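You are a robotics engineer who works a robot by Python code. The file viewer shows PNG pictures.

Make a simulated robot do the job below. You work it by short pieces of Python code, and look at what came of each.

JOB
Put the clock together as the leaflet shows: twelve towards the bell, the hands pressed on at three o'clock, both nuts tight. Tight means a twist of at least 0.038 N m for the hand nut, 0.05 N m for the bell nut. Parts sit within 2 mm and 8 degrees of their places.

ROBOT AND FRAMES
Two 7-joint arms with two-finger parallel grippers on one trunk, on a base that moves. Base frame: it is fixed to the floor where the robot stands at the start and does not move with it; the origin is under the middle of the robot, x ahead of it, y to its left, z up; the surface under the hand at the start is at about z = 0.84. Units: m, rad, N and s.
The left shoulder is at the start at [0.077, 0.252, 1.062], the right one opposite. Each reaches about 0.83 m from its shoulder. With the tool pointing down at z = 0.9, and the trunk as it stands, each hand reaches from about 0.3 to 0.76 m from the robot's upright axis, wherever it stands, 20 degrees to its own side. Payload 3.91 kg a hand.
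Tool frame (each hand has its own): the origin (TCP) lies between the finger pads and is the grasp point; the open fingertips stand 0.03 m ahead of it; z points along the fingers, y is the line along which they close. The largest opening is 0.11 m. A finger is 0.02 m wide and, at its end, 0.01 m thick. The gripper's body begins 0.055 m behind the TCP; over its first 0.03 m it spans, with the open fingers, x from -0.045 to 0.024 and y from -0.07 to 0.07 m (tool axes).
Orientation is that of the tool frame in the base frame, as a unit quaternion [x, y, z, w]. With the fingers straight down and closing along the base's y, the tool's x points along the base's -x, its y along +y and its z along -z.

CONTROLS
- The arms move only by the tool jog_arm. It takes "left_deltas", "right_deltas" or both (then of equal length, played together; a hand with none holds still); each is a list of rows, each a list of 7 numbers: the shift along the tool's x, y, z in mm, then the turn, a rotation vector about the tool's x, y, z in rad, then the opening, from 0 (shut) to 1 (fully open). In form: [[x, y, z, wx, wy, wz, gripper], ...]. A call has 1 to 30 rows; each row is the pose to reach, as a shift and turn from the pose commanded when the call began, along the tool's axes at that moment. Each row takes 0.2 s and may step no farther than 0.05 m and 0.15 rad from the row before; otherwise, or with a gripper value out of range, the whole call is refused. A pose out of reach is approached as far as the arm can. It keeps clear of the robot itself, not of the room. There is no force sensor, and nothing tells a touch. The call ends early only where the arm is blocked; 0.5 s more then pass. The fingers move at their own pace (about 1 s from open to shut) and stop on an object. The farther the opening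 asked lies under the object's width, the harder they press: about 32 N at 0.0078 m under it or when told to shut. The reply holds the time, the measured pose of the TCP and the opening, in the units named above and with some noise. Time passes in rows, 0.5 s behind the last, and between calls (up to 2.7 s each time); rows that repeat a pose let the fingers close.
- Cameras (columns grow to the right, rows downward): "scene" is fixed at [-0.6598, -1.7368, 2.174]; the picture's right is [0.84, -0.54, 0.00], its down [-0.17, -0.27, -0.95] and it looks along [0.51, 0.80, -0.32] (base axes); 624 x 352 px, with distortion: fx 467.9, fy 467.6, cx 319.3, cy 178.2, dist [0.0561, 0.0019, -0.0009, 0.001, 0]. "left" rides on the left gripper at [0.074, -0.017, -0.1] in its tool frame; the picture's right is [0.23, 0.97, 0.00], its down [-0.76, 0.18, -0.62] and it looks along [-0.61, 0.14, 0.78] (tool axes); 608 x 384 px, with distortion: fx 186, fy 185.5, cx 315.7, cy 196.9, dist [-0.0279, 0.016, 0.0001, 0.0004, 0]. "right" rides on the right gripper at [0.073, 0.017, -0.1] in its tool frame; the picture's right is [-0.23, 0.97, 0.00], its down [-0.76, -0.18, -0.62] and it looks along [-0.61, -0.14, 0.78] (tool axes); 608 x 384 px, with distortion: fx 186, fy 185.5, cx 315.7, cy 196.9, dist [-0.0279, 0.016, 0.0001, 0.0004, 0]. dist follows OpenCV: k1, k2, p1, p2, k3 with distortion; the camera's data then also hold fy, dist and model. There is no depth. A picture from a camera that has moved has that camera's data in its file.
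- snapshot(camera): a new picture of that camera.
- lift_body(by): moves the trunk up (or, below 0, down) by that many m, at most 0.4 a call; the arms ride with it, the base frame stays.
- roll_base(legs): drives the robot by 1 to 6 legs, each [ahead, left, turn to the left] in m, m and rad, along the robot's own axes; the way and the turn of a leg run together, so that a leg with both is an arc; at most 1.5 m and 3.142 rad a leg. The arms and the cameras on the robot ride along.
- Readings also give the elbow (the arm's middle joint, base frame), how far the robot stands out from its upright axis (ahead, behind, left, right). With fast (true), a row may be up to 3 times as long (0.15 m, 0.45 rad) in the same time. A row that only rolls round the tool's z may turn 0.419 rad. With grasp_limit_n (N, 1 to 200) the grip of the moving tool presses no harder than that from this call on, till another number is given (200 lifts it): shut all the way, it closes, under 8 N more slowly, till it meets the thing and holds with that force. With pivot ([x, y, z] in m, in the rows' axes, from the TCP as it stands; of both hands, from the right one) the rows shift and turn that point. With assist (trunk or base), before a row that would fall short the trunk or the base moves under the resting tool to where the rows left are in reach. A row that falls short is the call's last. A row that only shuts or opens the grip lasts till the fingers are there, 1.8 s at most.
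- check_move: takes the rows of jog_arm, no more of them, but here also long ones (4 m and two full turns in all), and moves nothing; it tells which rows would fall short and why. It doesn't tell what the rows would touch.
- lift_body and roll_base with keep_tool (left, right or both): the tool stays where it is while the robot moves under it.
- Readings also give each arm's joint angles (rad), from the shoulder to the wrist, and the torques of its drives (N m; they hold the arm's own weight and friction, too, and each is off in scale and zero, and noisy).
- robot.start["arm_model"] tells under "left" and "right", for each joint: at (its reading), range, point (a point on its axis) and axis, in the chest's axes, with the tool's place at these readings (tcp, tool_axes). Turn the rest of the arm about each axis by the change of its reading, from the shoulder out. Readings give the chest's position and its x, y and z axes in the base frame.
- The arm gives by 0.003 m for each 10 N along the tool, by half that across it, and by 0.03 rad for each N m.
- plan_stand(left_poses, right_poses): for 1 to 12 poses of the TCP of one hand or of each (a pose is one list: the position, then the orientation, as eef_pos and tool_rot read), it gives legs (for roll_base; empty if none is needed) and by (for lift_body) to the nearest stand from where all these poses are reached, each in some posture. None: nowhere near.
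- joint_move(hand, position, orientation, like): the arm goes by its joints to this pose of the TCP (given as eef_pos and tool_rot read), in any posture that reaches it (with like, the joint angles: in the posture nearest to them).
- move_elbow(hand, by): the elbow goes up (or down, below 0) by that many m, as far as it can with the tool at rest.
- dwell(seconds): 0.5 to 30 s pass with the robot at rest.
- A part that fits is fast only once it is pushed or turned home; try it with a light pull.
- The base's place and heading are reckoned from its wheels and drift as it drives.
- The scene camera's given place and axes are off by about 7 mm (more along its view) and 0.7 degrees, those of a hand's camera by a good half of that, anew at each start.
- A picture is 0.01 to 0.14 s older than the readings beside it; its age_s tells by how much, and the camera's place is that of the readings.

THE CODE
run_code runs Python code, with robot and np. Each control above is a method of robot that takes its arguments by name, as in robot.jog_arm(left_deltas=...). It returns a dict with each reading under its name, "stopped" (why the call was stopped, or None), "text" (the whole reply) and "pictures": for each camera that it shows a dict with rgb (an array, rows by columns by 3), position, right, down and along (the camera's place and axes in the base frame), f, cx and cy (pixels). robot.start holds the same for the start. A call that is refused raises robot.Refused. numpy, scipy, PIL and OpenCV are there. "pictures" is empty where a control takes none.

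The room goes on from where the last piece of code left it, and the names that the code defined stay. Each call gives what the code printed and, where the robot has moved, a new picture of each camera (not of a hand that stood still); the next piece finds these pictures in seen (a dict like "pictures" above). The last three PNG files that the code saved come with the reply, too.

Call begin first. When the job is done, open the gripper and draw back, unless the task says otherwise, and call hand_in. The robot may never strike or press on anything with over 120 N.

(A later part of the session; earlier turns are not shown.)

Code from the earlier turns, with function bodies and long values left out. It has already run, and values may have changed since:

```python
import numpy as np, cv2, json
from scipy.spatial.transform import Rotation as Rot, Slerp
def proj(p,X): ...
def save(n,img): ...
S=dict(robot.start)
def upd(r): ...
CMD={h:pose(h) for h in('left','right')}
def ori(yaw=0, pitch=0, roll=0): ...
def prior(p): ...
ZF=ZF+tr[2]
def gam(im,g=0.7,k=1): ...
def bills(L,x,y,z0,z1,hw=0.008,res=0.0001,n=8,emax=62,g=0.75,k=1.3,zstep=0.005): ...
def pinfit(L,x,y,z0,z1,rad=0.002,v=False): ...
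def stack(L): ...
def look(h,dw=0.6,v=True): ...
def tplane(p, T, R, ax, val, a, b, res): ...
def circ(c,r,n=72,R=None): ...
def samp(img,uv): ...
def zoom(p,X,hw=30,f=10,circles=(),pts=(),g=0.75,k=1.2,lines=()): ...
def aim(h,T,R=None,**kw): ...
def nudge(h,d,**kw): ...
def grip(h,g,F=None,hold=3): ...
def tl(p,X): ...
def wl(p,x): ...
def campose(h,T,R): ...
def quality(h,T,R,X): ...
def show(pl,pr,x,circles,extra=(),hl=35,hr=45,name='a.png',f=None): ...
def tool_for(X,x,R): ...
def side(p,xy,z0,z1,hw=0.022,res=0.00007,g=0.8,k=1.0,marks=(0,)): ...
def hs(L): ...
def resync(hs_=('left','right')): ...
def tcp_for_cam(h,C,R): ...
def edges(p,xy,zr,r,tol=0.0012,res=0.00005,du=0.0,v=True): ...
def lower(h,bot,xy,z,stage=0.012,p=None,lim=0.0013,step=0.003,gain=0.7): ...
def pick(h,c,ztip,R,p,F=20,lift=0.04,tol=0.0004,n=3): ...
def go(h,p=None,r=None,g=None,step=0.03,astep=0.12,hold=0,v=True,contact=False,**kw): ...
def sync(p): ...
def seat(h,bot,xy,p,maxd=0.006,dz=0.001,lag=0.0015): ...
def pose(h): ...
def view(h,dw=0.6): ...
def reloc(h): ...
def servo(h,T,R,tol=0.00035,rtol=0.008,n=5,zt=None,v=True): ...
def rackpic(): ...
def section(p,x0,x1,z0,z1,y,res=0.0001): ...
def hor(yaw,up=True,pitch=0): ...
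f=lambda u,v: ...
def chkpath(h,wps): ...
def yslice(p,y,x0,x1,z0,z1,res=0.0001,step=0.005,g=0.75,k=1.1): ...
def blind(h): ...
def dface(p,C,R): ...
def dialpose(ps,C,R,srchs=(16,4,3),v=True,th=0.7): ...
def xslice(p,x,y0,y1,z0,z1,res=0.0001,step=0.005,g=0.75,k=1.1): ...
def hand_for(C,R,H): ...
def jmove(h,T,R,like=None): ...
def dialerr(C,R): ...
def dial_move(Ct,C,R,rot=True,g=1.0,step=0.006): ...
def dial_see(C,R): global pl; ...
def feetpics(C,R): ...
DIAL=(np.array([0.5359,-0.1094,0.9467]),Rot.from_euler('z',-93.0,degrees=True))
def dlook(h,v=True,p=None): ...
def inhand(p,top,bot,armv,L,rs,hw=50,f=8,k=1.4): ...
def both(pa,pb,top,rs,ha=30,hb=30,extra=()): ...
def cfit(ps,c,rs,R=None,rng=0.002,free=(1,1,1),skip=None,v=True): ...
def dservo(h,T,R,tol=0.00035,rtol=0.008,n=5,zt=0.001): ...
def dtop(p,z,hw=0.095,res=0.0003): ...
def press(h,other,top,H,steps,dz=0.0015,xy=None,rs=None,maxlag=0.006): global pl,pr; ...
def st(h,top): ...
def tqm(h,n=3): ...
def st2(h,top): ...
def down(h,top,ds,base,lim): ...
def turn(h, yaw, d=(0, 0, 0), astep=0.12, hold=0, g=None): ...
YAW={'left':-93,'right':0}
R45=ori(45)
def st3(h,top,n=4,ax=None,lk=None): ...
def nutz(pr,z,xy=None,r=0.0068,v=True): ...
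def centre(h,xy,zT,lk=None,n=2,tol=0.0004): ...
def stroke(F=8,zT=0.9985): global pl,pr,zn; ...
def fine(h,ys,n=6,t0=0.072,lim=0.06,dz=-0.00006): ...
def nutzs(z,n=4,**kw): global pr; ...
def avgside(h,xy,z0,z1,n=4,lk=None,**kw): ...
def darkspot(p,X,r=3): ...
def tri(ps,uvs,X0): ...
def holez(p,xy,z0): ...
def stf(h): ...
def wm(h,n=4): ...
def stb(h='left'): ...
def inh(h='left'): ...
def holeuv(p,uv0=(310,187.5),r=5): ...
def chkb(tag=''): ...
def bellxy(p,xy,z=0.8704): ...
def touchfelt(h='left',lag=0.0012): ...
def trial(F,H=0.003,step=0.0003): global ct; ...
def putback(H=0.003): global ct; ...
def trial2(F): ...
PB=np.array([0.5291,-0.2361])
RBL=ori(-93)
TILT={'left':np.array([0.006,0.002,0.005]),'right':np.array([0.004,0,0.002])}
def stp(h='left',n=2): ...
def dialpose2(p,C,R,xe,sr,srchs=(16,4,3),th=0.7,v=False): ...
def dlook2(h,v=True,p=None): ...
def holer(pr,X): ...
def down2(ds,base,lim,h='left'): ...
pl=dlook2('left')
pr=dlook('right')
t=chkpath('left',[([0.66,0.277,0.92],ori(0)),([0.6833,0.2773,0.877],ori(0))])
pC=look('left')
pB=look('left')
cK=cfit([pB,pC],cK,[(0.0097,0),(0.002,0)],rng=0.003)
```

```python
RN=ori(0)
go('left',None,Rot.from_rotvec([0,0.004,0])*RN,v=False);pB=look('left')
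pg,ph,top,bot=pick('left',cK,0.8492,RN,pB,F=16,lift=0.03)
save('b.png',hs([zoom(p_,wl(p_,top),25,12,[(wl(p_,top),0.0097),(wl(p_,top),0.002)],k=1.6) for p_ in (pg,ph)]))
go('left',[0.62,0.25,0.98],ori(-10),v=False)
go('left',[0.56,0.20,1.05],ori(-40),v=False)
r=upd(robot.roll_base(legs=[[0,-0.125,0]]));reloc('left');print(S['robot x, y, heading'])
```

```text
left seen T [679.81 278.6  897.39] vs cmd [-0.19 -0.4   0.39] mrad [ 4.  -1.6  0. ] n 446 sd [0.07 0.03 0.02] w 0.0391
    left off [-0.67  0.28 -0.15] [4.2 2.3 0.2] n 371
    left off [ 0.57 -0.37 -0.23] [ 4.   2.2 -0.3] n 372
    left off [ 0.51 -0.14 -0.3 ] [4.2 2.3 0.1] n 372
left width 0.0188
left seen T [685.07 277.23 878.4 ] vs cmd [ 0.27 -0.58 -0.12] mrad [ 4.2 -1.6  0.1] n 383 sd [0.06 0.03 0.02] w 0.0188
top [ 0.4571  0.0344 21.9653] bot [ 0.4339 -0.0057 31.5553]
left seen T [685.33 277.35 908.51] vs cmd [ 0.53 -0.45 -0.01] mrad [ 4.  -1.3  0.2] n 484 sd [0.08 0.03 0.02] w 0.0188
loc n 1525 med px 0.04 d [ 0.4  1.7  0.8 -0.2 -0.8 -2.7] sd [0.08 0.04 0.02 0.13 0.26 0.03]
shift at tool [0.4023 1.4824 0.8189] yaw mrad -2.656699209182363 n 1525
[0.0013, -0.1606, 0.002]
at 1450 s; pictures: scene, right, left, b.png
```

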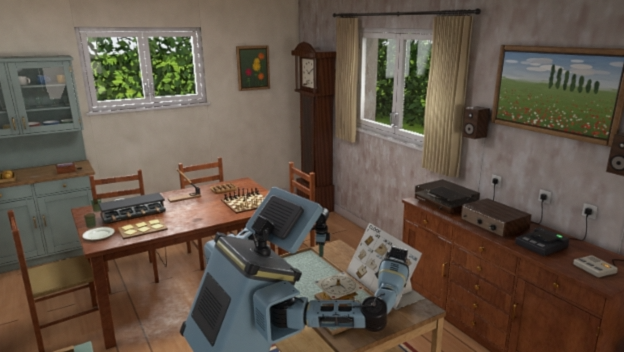

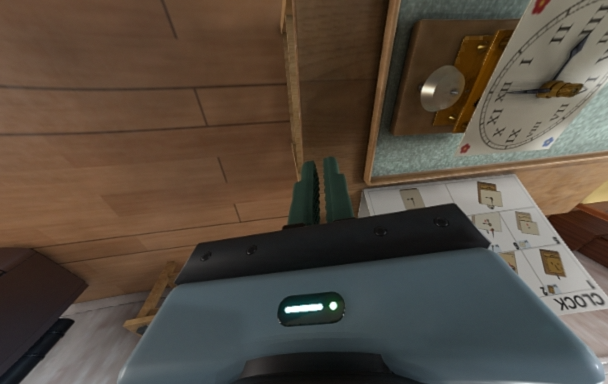

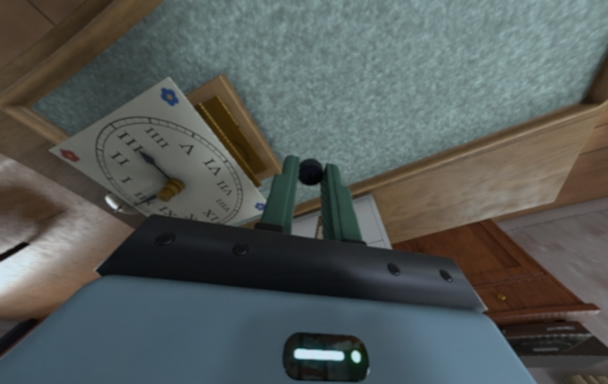

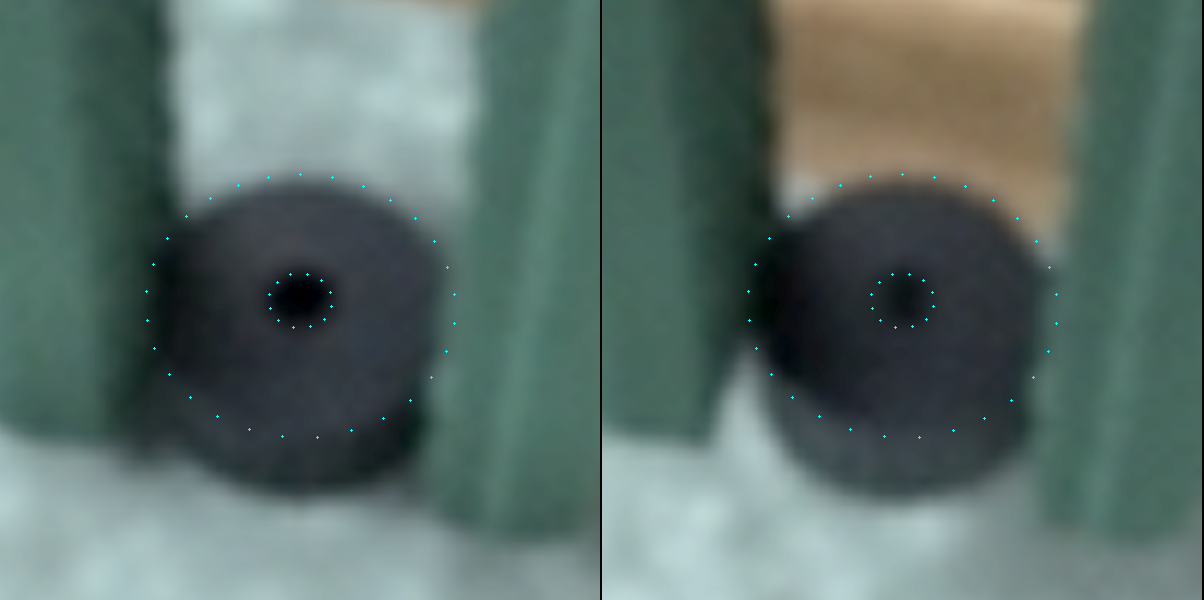

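```python
go('right',[0.591,-0.41,0.96],ori(16,0,38),v=False)
go('left',[0.54,-0.08,1.05],ori(-80),v=False);go('left',[PB[0],PB[1],1.04],RBL,v=False)
go('left',[PB[0],PB[1],0.985],RBL,step=0.01,v=False);YAW['left']=-93
pl=dlook2('left');pr=dlook('right')
c=cfit([pl,pr],wl(pl,top),[(0.0097,0),(0.002,0)],rng=0.001)
print('rel',(c-wl(pl,top))*1000,'top',(wl(pl,top)-[*PB,0])*1000)
save('a.png',hs([zoom(pl,c,25,12,[(c,0.0097),(c,0.002)],k=1.6),side(pr,PB,0.928,0.970,hw=0.022,k=1.0,g=0.8)]))
Tc=np.array([PB[0],PB[1],0.968])
print(chkpath('left',[(Tc,ori(y)) for y in(-93,-45,0,45)]))
print(chkpath('left',[(Tc,ori(y)) for y in(-93,-140,-180,-225)]))
```

```text
n 237 res 0.23336928395271672
left by dial T [ 529.81 -237.2   983.53] vs cmd [ 0.71 -1.1  -1.47] mrad [6.  4.1 3.8] w 0.0188
right by dial T [ 591.62 -408.74  959.63] vs cmd [ 0.62  1.26 -0.37] mrad [ 4.7 -3.4  2.7] w 0.0063
fit shift [-0.26  0.38  0.92] -> [ 529.51 -236.24  962.49]
rel [-0.2624  0.376   0.9172] top [  0.673   -0.5127 961.5719]
8 rows: every row is in reach
8 rows: every row is in reach
at 1457 s; pictures: scene, right, left, a.png
```

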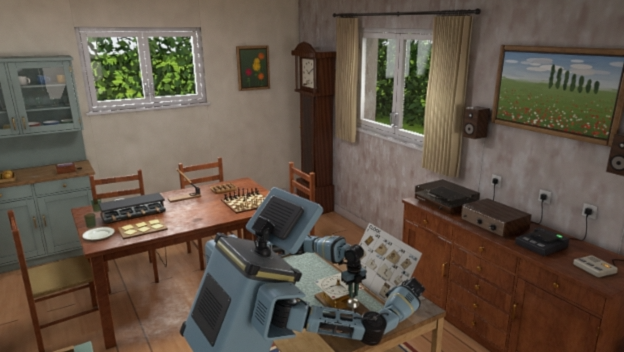

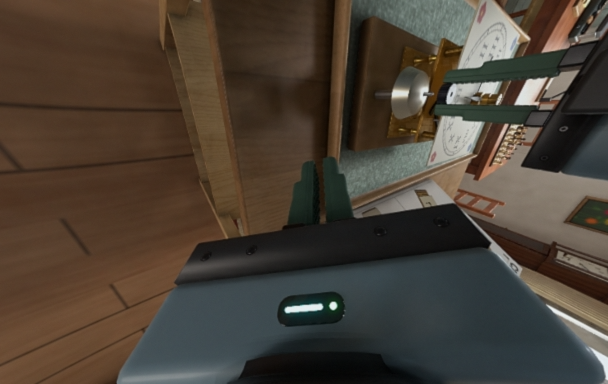

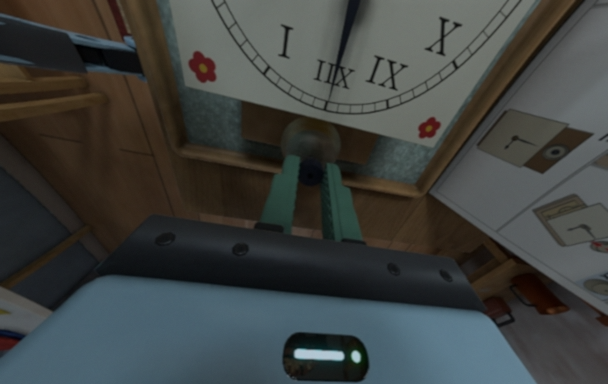

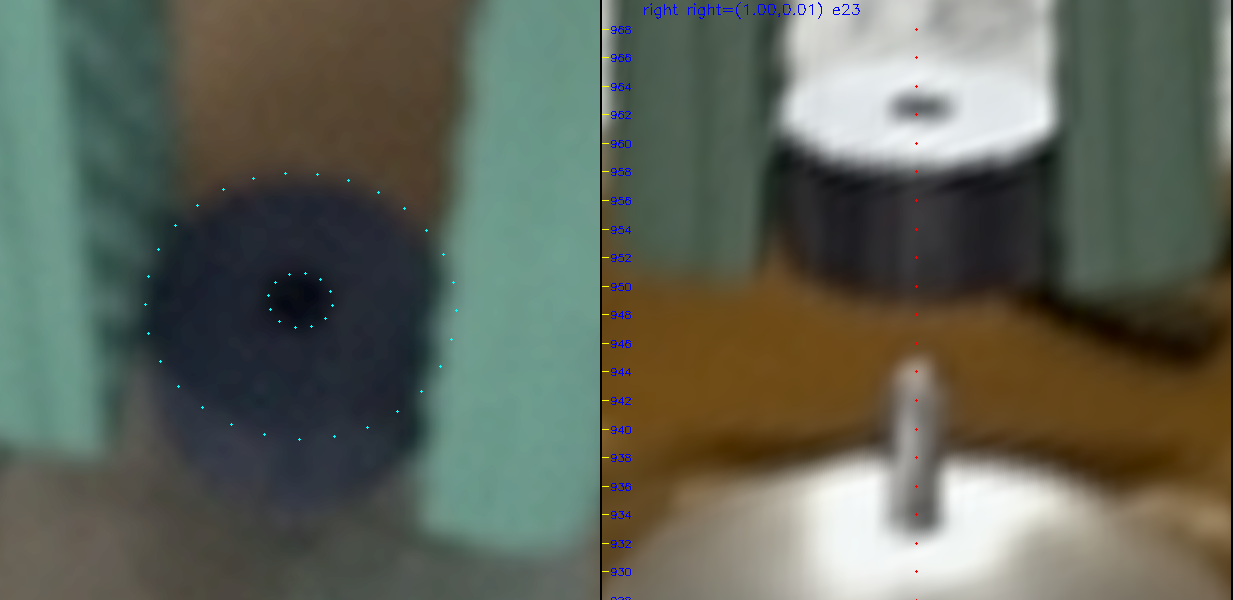

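```python
top=top+pl['R'].inv().apply([-0.0001,0.0002,0.0005]);bot=top+[0,0,0.0098];print(top*1000)
turn('left',45,astep=0.2)
pl=dlook('left');pl2=dlook2('left');print((wl(pl,top)-[*PB,0])*1000,(wl(pl2,top)-[*PB,0])*1000)
er=(R45*pl['R'].inv()).as_rotvec();go('left',None,Rot.from_rotvec([er[0]*0.7,er[1]*0.7,0])*CMD['left'][1],v=False)
Tt=tool_for([*PB,0.948],bot,R45)
pl=dlook('left');nudge('left',Tt-pl['T'],step=0.002,v=False)
pl=dservo('left',Tt,R45,n=4,tol=0.0003,rtol=0.02)
pl=st3('left',top,2,ax=PB);pr=dlook('right')
save('b.png',hs([side(pr,PB,0.928,0.966,k=1,g=0.8),side(pl,PB,0.928,0.966,k=1.5)]))
```

```text
[ 0.6549 -0.0773 21.4669]
left by dial T [ 528.03 -236.27  984.8 ] vs cmd [-1.07 -0.17 -0.2 ] mrad [  5.4 -16.4  -2.8] w 0.0188
n 185 res 0.12984303082000628
left by dial T [ 529.2  -235.45  983.16] vs cmd [ 0.1   0.65 -1.84] mrad [5.9 3.8 1.6] w 0.0188
[ -1.1285  -0.5735 963.3239] [ -0.3919   0.2604 961.6931]
left by dial T [ 528.48 -236.17  984.69] vs cmd [-0.62 -0.07 -0.31] mrad [  5.9 -13.8  -3.2] w 0.0188
    left off [-0.11  0.08  0.31] [ 1.6  3.4 -1.9]
yaw 45 top [ -0.15   0.12 958.2 ] vs cmd [-0.71  0.01  0.09] yawerr -1.9 tq [17.5 -0.3  5.4  1.2 -0.1  0.1] t7 0.055 w 0.0188
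right by dial T [ 591.83 -408.77  959.75] vs cmd [ 0.83  1.23 -0.25] mrad [ 4.3 -3.3  3.3] w 0.0063
at 1467 s; pictures: scene, left, b.png
```

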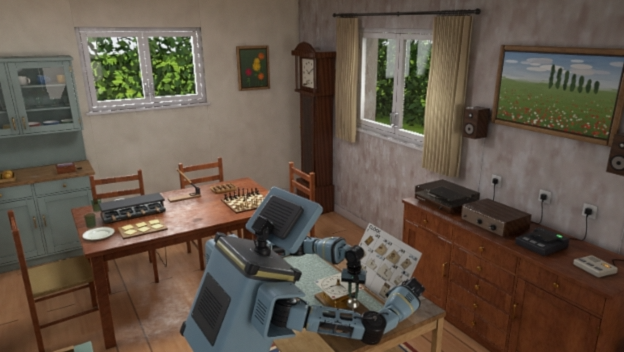

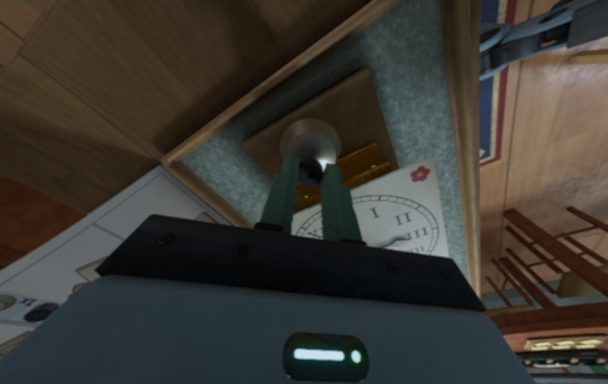

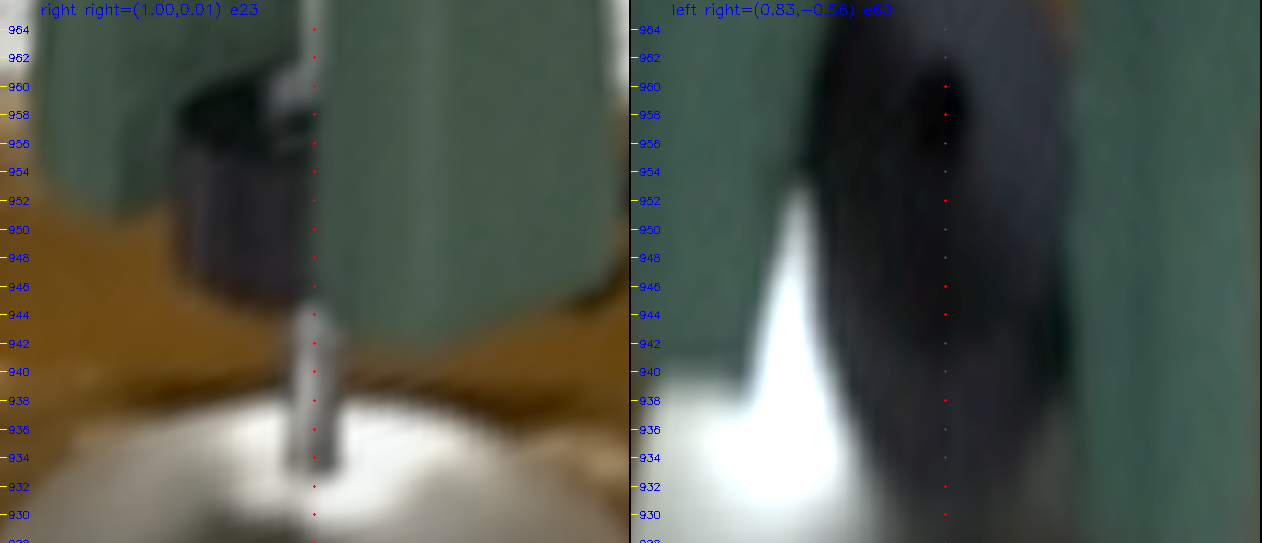

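```python
p=look('left');print((wl(p,top)-[*PB,0])*1000)
def down3(ds,base,lim,h='left',lk=None):
    for d in ds:
        nudge(h,[0,0,-d/1000],step=0.0007,v=False,contact=True);p=st3(h,top,2,ax=PB,lk=lk)
        if p['lag']>base+lim: print('resists');break
    return p
pl=down3([1.5,1.2,1.2,1.2,1.2,1.2,1.2],0.1,1.3)
pr=dlook('right')
save('b.png',hs([side(pr,PB,0.928,0.966,k=1,g=0.8),side(pl,PB,0.928,0.966,k=1.5)]))
```

```text
left seen T [ 529.6  -235.27  979.6 ] vs cmd [-0.53  0.23  0.03] mrad [ 1.5  4.7 -2.7] n 231 sd [0.2  0.12 0.12] w 0.0188
[ -0.2577   0.2616 958.147 ]
yaw 45 top [  1.11   0.31 957.18] vs cmd [0.55 0.24 0.57] yawerr -2.5 tq [17.5 -0.1  5.4  1.2 -0.1  0. ] t7 0.075 w 0.0188
yaw 45 top [  1.07   0.39 955.98] vs cmd [0.46 0.28 0.57] yawerr -2.6 tq [17.4 -0.3  5.5  1.2 -0.1  0. ] t7 0.055 w 0.0188
yaw 45 top [  1.04   0.54 954.35] vs cmd [0.37 0.42 0.15] yawerr -2.3 tq [17.5 -0.1  5.3  1.4 -0.1  0. ] t7 0.055 w 0.0188
yaw 45 top [  1.01   0.48 953.31] vs cmd [0.31 0.34 0.3 ] yawerr -2.9 tq [17.6 -0.4  5.4  1.1 -0.1  0. ] t7 0.080 w 0.0188
yaw 45 top [  0.86   0.41 952.42] vs cmd [0.21 0.27 0.61] yawerr -2.9 tq [17.5 -0.   5.4  1.2 -0.2  0.1] t7 0.095 w 0.0188
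yaw 45 top [  0.34   0.42 950.53] vs cmd [-0.24  0.3  -0.08] yawerr -2.8 tq [17.8  0.1  5.6  0.9 -0.3  0.1] t7 0.070 w 0.0188
yaw 45 top [  0.39   0.65 949.3 ] vs cmd [-0.21  0.52 -0.11] yawerr -2.0 tq [17.6 -0.2  5.3  1.2 -0.1  0.1] t7 0.045 w 0.0188
right by dial T [ 591.75 -408.82  959.73] vs cmd [ 0.75  1.18 -0.27] mrad [ 4.5 -3.5  3.1] w 0.0063
at 1484 s; pictures: scene, left, b.png
```

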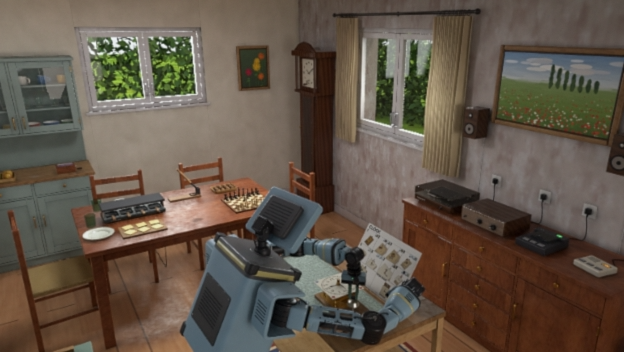

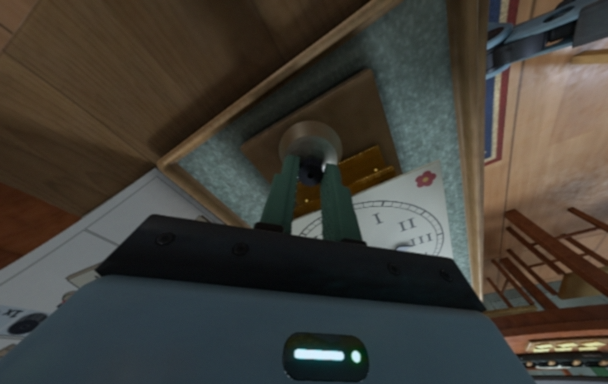

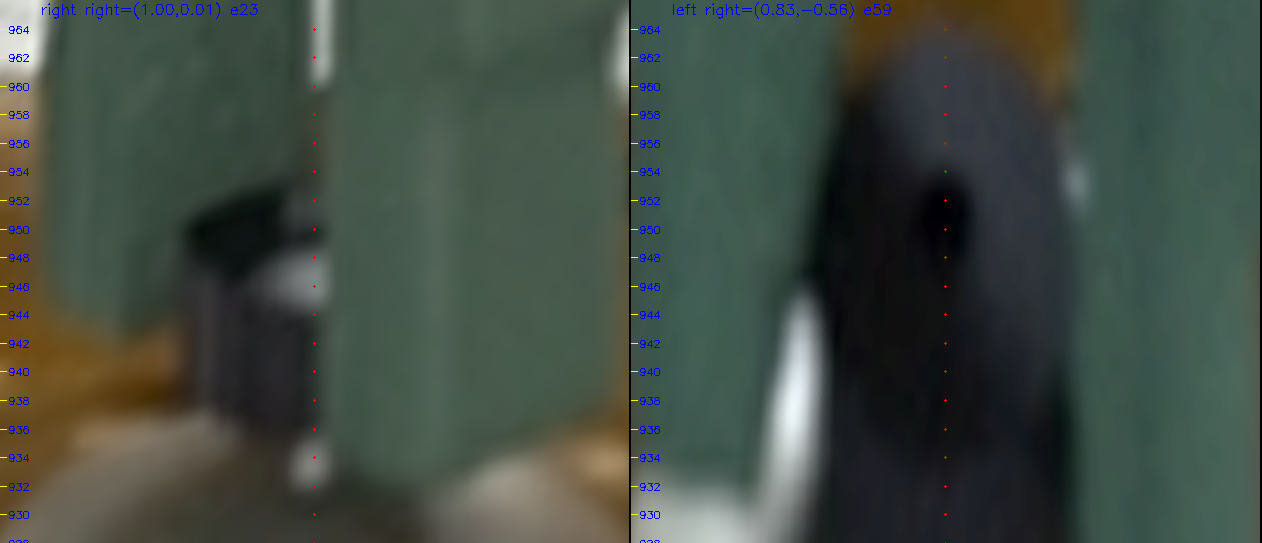

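```python
nudge('left',[-0.0002,-0.0003,-0.001],step=0.0007,v=False,contact=True);pl=st3('left',top,2,ax=PB)
pl=down3([0.8],0.1,1.3)
for y in(0,-45,-93):
    turn('left',y,(0,0,-0.0002));pl=st3('left',top,2,ax=PB,lk=dlook2)
pr=dlook('right');zk=nutz(pr,0.9475,xy=PB,r=0.0097)
save('b.png',hs([side(pr,PB,0.928,0.966,k=1,g=0.8),side(pl,PB,0.928,0.966,k=1.5)]))
```

```text
yaw 45 top [  0.01   0.03 948.65] vs cmd [-0.45  0.22  0.24] yawerr -3.1 tq [17.6 -0.4  5.6  1.3 -0.1  0.1] t7 0.060 w 0.0188
yaw 45 top [ -0.15   0.49 946.98] vs cmd [-0.6   0.65 -0.63] yawerr -3.1 tq [18.4 -0.5  6.1  1.1 -0.2  0.4] t7 0.055 w 0.0188
yaw 0 top [  0.08   0.42 946.28] vs cmd [ 0.21 -0.03 -1.14] yawerr 1.5 tq [18.5 -0.   5.9  1.  -0.2  0.1] t7 0.100 w 0.0188
yaw -45 top [ -0.11   0.61 945.94] vs cmd [-0.25 -0.45 -1.28] yawerr -3.0 tq [18.9 -0.1  6.2  0.9 -0.2  0. ] t7 0.065 w 0.0188
yaw -93 top [  0.03   0.44 945.86] vs cmd [-0.79 -0.86 -1.16] yawerr 1.9 tq [18.3  1.6  5.6 -0.5 -1.1  0.4] t7 0.095 w 0.0188
right by dial T [ 590.71 -408.61  959.69] vs cmd [-0.29  1.39 -0.31] mrad [ 4.9 -4.2  0.7] w 0.0063
fit shift [ 0.    0.   -1.45] -> [ 529.1  -236.1   946.05]
at 1500 s; pictures: scene, left, b.png
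```

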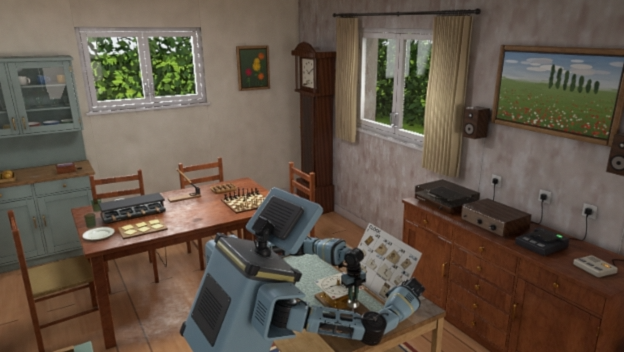

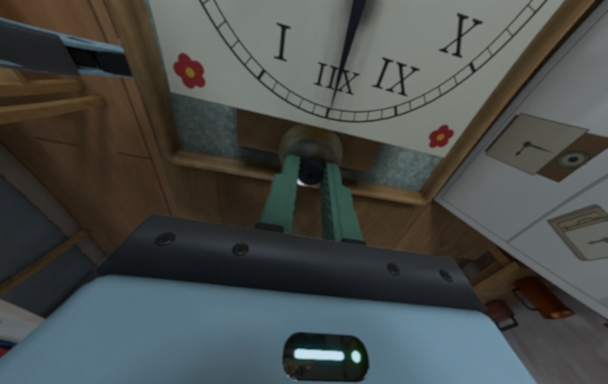

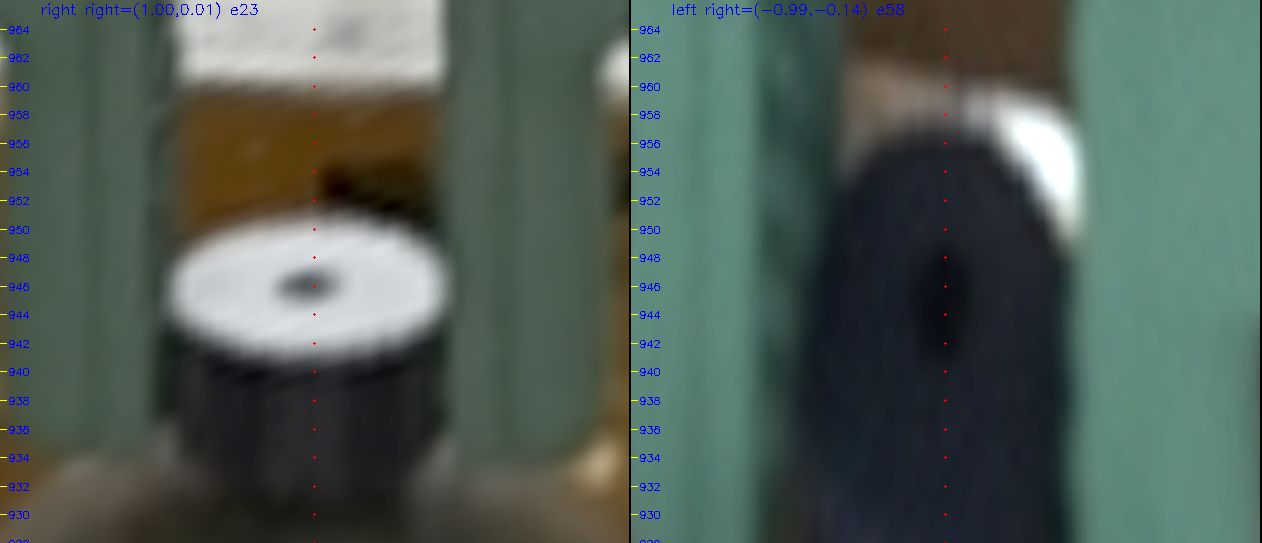

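```python
turn('left',-225,(0.0002,0.0003,-0.0007),astep=0.15);print('t7',tqm('left',4)[6],S['left_gripper_width'])
grip('left',0.275,hold=1)
turn('left',-93,astep=0.3)
TILT['right']=np.array([0.0045,-0.0035,0.003])
def knut(z0,n=3):
    global pr
    L=[]
    for _ in range(n):
        pr=dlook2('right',v=False)
        a=cfit([pr],[*PB,z0],[(0.0097,0),(0.002,0)],rng=0.001,free=(1,0,1),v=False);b=cfit([pr],[*PB,0.9105],[(0.0285,0)],rng=0.001,free=(1,0,1),v=False)
        L.append([a[2],b[2],a[2]-b[2]])
    L=np.array(L)*1000;print('nut top',np.round(L[:,0],2),'bell rim',np.round(L[:,1],2),'diff %.2f'%np.median(L[:,2]));return np.median(L[:,0])/1000
zk=knut(zk)
pl=stp()
save('b.png',hs([side(pr,PB,0.89,0.96,hw=0.036,res=0.0001,k=1,g=0.7)]))
```

```text
t7 0.08750000000000001 0.0188
left width 0.0299
nut top [945.8  945.8  945.83] bell rim [909.83 909.84 909.77] diff 35.97
top [  1.23   1.23 945.46] vs cmd [ 0.21 -0.37 -0.86] mrad [6.  4.2 3.4] tq [17.5 -0.3  5.2  1.  -0.2 -0.   0.1] w 0.0299
at 1512 s; pictures: scene, left, b.png
```

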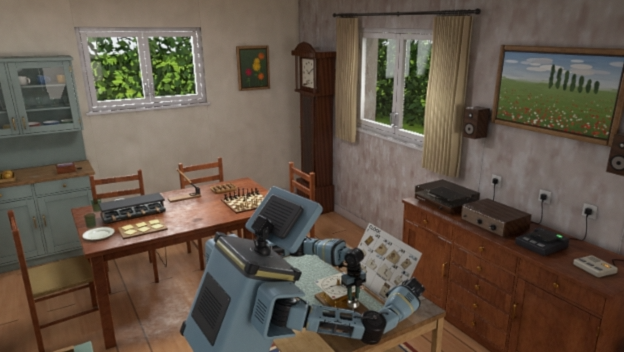

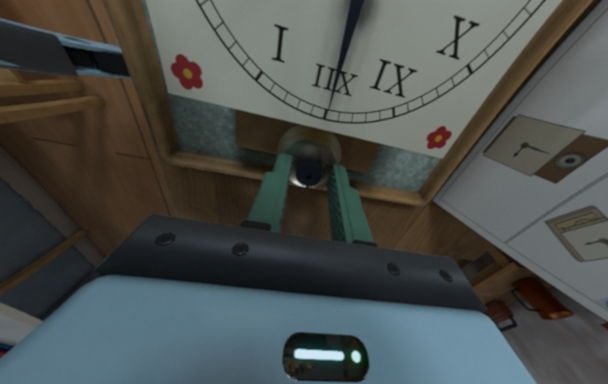

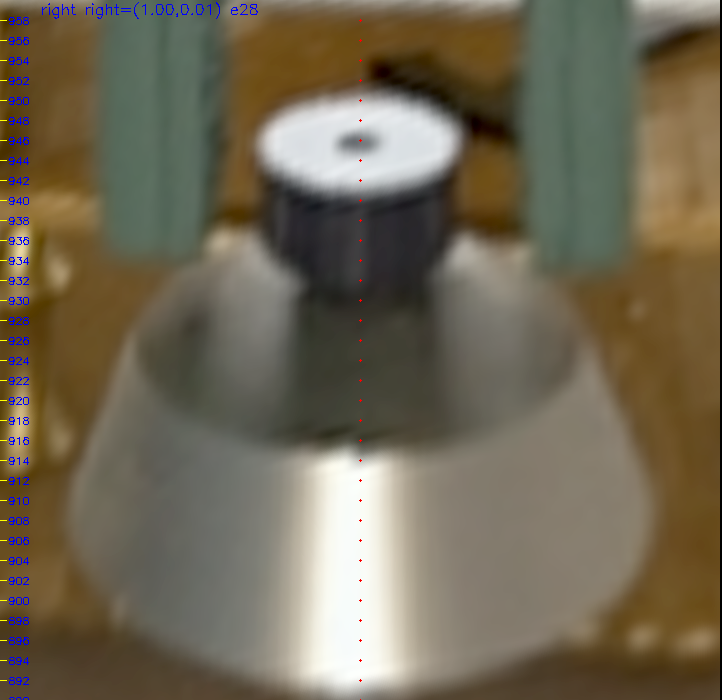

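```python
PBc=np.array([0.5291,-0.2358])
def strokeB(F=6,zT=0.9665):
    global zk
    turn('left',45,astep=0.3);centre('left',PBc,zT)
    grip('left',0,F,hold=4)
    r=turn('left',-90,(0,0,-0.00025),astep=0.2);t1=r['left_joint torques'][6];w1=S['left_gripper_width']
    r=turn('left',-225,(0,0,-0.00025),astep=0.2);t2=r['left_joint torques'][6];w2=S['left_gripper_width']
    print('twist %.2f %.2f'%(0.072-t1,0.072-t2),w1,w2)
    grip('left',0.275,hold=1)
    turn('left',-93,astep=0.3);zk=knut(zk)
for k in range(3): strokeB()
save('b.png',hs([side(pr,PB,0.89,0.96,hw=0.036,res=0.0001,k=1,g=0.7)]))
```

```text
centred off [ 0.31 -0.23  0.08]
left width 0.0192
twist 0.03 0.03 0.0192 0.0192
left width 0.0304
nut top [945.31 945.34 945.31] bell rim [909.9  909.85 909.96] diff 35.41
  centred off [-0.13 -0.31 -0.19]
left width 0.0194
twist 0.03 0.04 0.0194 0.0194
left width 0.0304
nut top [944.91 944.88 944.92] bell rim [910.05 909.9  909.88] diff 34.97
  centred off [ 0.06 -0.17 -0.03]
left width 0.0195
twist -0.05 -0.06 0.0195 0.0195
left width 0.0304
nut top [944.48 944.47 944.47] bell rim [909.9  909.88 909.97] diff 34.58
at 1567 s; pictures: scene, b.png
```

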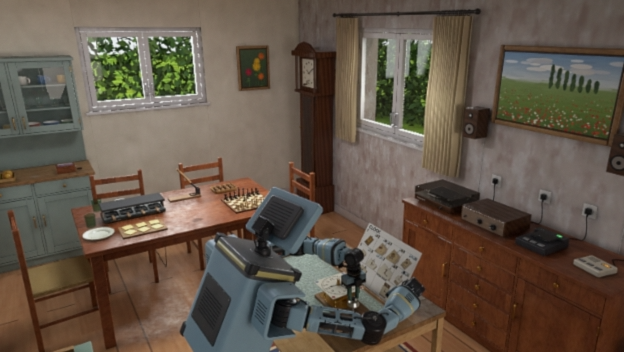

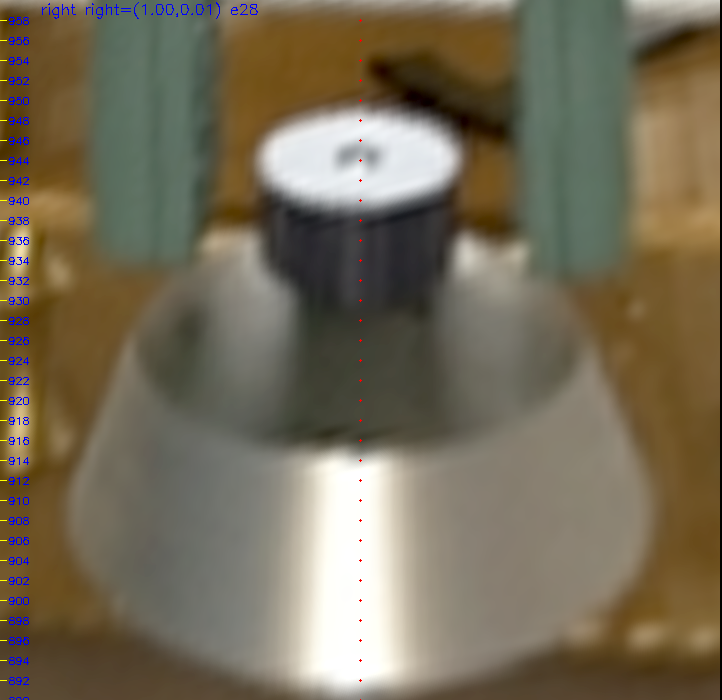

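```python
for k in range(3):
    z_=zk;strokeB(7,0.966)
    if z_-zk<0.00025: break
save('b.png',hs([side(pr,PB,0.89,0.96,hw=0.036,res=0.0001,k=1,g=0.7)]))
```

```text
centred off [ 0.52  0.12 -0.19]
left width 0.0192
twist -0.11 0.02 0.0192 0.0192
left width 0.0302
nut top [943.85 943.84 943.83] bell rim [909.95 909.86 909.99] diff 33.90
  centred off [-0.31  0.56  0.69]
left width 0.019
twist 0.05 0.08 0.0196 0.0197
left width 0.0309
nut top [943.63 943.62 943.57] bell rim [910.01 909.95 909.92] diff 33.65
at 1606 s; pictures: scene, b.png
```

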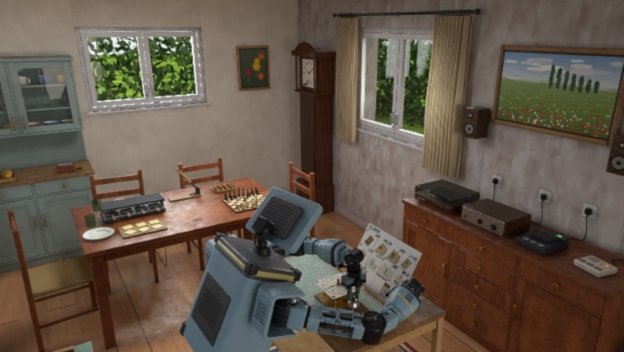

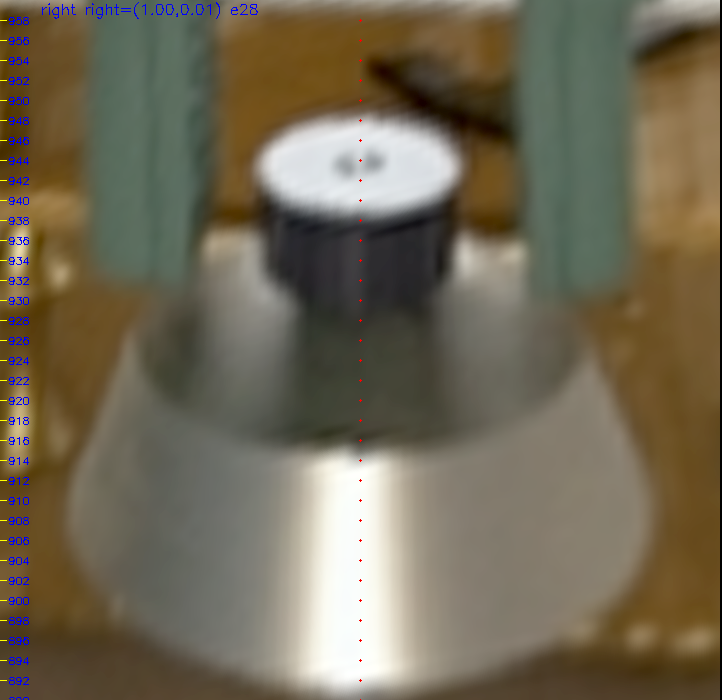

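```python
i0,_=avgside('right',PB,0.925,0.952,n=3,lk=dlook2,hw=0.013,res=0.00006,k=1.8,g=0.7)
turn('left',45,astep=0.3);centre('left',PBc,0.966)
grip('left',0,17,hold=4)
ok=fine('left',range(30,-91,-15),n=5,lim=0.16,dz=-0.00002)
grip('left',0.275,hold=1);turn('left',-93)
zk=knut(zk)
i1,_=avgside('right',PB,0.925,0.952,n=3,lk=dlook2,hw=0.013,res=0.00006,k=1.8,g=0.7)
turn('left',-50,astep=0.3);centre('left',PBc,0.9655,lk=dlook2)
grip('left',0,17,hold=4)
ok=fine('left',(-60,-71,-82,-93),n=6,lim=0.2,dz=0)
grip('left',0.275,hold=1)
zk=knut(zk)
i2,_=avgside('right',PB,0.925,0.952,n=3,lk=dlook2,hw=0.013,res=0.00006,k=1.8,g=0.7)
save('a.png',hs([i0,i1,i2]))
```

```text
centred off [ 0.12  0.31 -0.22]
left width 0.019
yaw 30 twist 0.010 [ 0.1   0.07 -0.04 -0.05 -0.04] w 0.019
yaw 15 twist 0.070 [0.17 0.02 0.1  0.02 0.03] w 0.019
yaw 0 twist 0.032 [ 0.11  0.03 -0.01 -0.01  0.03] w 0.019
yaw -15 twist 0.050 [0.16 0.03 0.01 0.02 0.02] w 0.0189
yaw -30 twist 0.048 [ 0.18  0.03 -0.01  0.04 -0.01] w 0.019
yaw -45 twist 0.038 [ 0.12 -0.03  0.03  0.03  0.03] w 0.0187
yaw -60 twist 0.014 [ 0.1  -0.01  0.03 -0.03 -0.03] w 0.019
yaw -75 twist 0.062 [0.13 0.08 0.03 0.02 0.04] w 0.019
yaw -90 twist 0.030 [ 0.08  0.02  0.02  0.03 -0.01] w 0.0187
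left width 0.0298
nut top [943.61 943.53 943.54] bell rim [909.85 909.96 909.85] diff 33.68
  centred off [ 0.04  0.51 -0.24]
left width 0.0188
yaw -60 twist 0.020 [ 0.08  0.02  0.07 -0.03 -0.05  0.02] w 0.0185
yaw -71 twist 0.064 [0.19 0.08 0.03 0.01 0.04 0.02] w 0.019
yaw -82 twist 0.037 [ 0.12  0.03  0.04  0.03  0.   -0.01] w 0.0192
yaw -93 twist 0.040 [ 0.1   0.02  0.08 -0.02  0.06 -0.01] w 0.019
left width 0.0297
nut top [943.53 943.52 943.56] bell rim [909.88 909.88 909.96] diff 33.64
at 1669 s; pictures: scene, a.png
```

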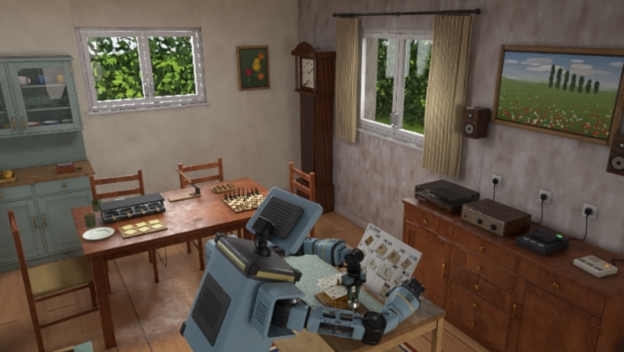

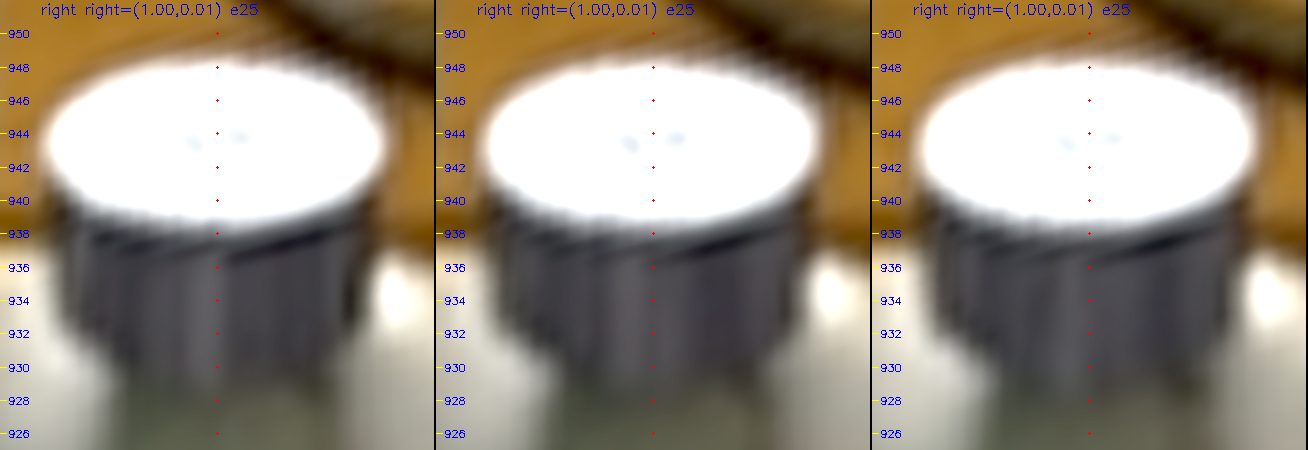

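```python
centre('left',PBc,0.9655,lk=dlook2)
grip('left',0,8,hold=4)
L=[]
for y in range(-78,43,15):
    r=turn('left',y,astep=0.13);L.append(r['left_joint torques'][6]-0.072);print(y,'back twist %.2f'%L[-1],S['left_gripper_width'])
print('mean',np.mean(L))
grip('left',0.275,hold=1);turn('left',-93,astep=0.3)
zk=knut(zk)
i3,_=avgside('right',PB,0.925,0.952,n=3,lk=dlook2,hw=0.013,res=0.00006,k=1.8,g=0.7)
save('a.png',hs([i2,i3]))
```

```text
centred off [0.46 0.37 0.1 ]
left width 0.019
-78 back twist 0.12 0.0195
-63 back twist 0.10 0.0193
-48 back twist 0.09 0.0192
-33 back twist 0.04 0.0194
-18 back twist 0.08 0.0193
-3 back twist 0.09 0.0192
12 back twist 0.09 0.0194
27 back twist 0.11 0.0193
42 back twist 0.11 0.0189
mean 0.09022222222222222
left width 0.0301
nut top [943.58 943.56 943.55] bell rim [909.87 909.89 909.9 ] diff 33.67
at 1689 s; pictures: scene, a.png
```

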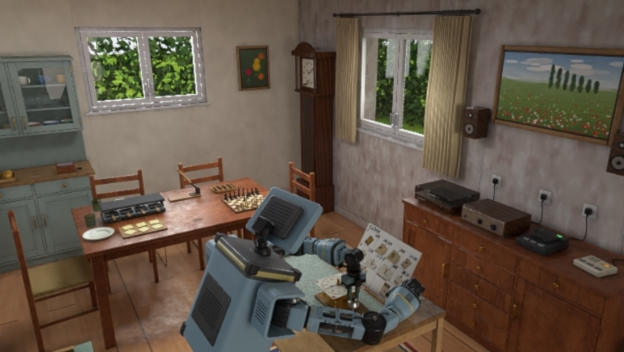

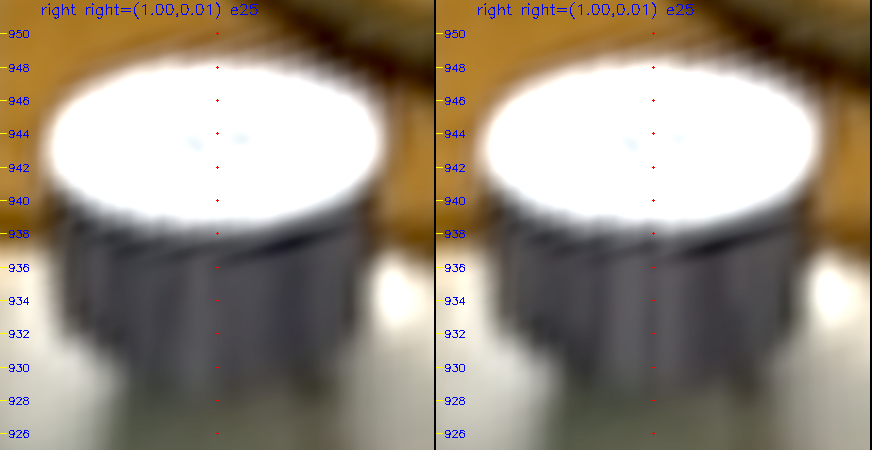

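```python
turn('left',-18,astep=0.3);centre('left',PBc,0.9655,lk=dlook2)
grip('left',0,18,hold=4)
L=[]
for y in range(-33,-94,-15):
    r=turn('left',y,astep=0.13);L.append(0.072-r['left_joint torques'][6])
print('twist',np.round(L,2),np.mean(L))
upd(robot.dwell(seconds=1))
grip('left',0.275,hold=1)
zk=knut(zk)
nudge('left',[0,0,0.03],step=0.005,v=False);nudge('left',[0,0,0.06],step=0.015,v=False)
go('right',[0.56,-0.44,1.07],ori(10,0,10),v=False)
go('left',[0.535,-0.13,1.05],RBL,g=0.9,v=False)
pl=dlook('left')
save('a.png',hs([dtop(pl,0.9585),dtop(pl,0.9485)]))
```

```text
centred off [-0.08 -0.12 -0.59]
left width 0.0187
twist [0.1  0.1  0.1  0.1  0.04] 0.09
left width 0.0301
nut top [943.54 943.54 943.55] bell rim [909.96 909.9  909.96] diff 33.59
left by dial T [ 535.07 -131.37 1050.41] vs cmd [ 0.07 -1.37  0.41] mrad [ 6.8 -4.9 -1.7] w 0.0987
at 1710 s; pictures: scene, right, left, a.png
```

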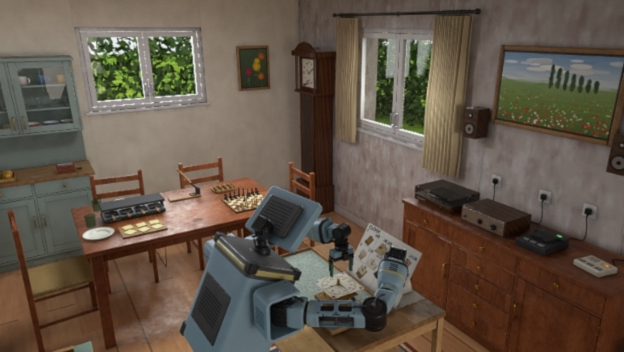

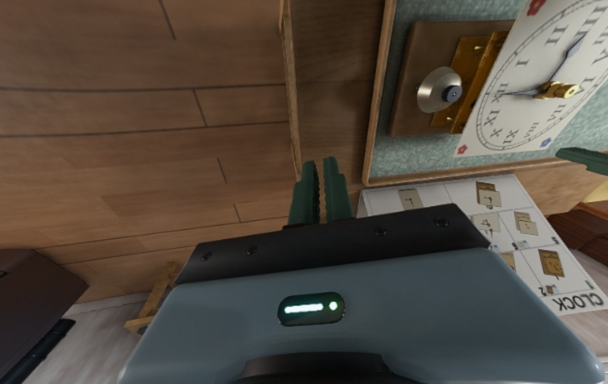

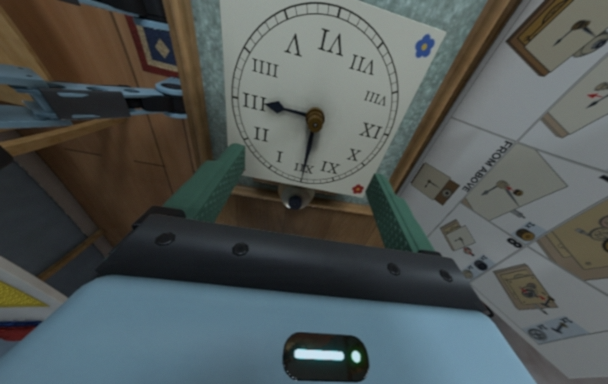

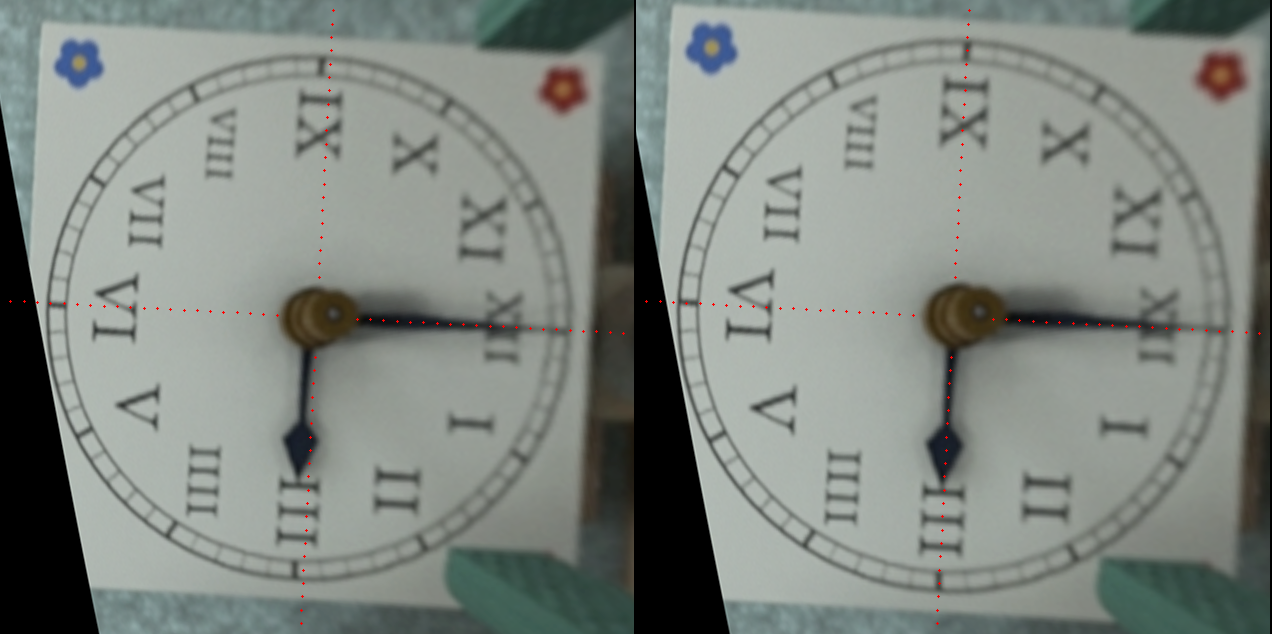

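```python
go('left',[0.52,0.04,1.03],ori(-50,0,-10),v=False)
pl=look('left');dialpose(pl,*DIAL);print(DIAL[0])
go('right',[0.56,-0.36,1.05],ori(-20,0,10),g=0.9,v=False)
go('right',[0.62,-0.24,1.06],ori(-90,0,0),v=False)
pr=view('right');pr=prior(pr)
def leaf(p,res=0.0004):
    a=np.array([0.75,0,0.84]);b=np.array([0.90,0,1.10]);L=np.linalg.norm(b-a);u=(b-a)/L
    s=np.arange(L+0.01,-0.01,-res);y=np.arange(0.13,-0.33,-res);SS,YY=np.meshgrid(s,y,indexing='ij')
    X=a+SS.reshape(-1,1)*u;X[:,1]=YY.ravel();uv=proj(p,X).astype(np.float32)
    return gam(cv2.remap(p['rgb'],uv[:,0].reshape(SS.shape),uv[:,1].reshape(SS.shape),cv2.INTER_CUBIC),0.9,1.2)
save('a.png',leaf(pr))
```

```text
left seen T [ 520.11   40.51 1030.68] vs cmd [0.11 0.51 0.68] mrad [ 3.9  1.9 -0.4] n 1416 sd [0.06 0.05 0.02] w 0.0987
dial [ 536.09 -109.26  946.51] XII -92.82 deg normal mrad [-2.6  5.5] n 165 px 0.04 sd [0.14 0.15 0.23 2.97 2.17 1.47]
[ 0.5359 -0.1094  0.9467]
at 1717 s; pictures: scene, right, left, a.png
```

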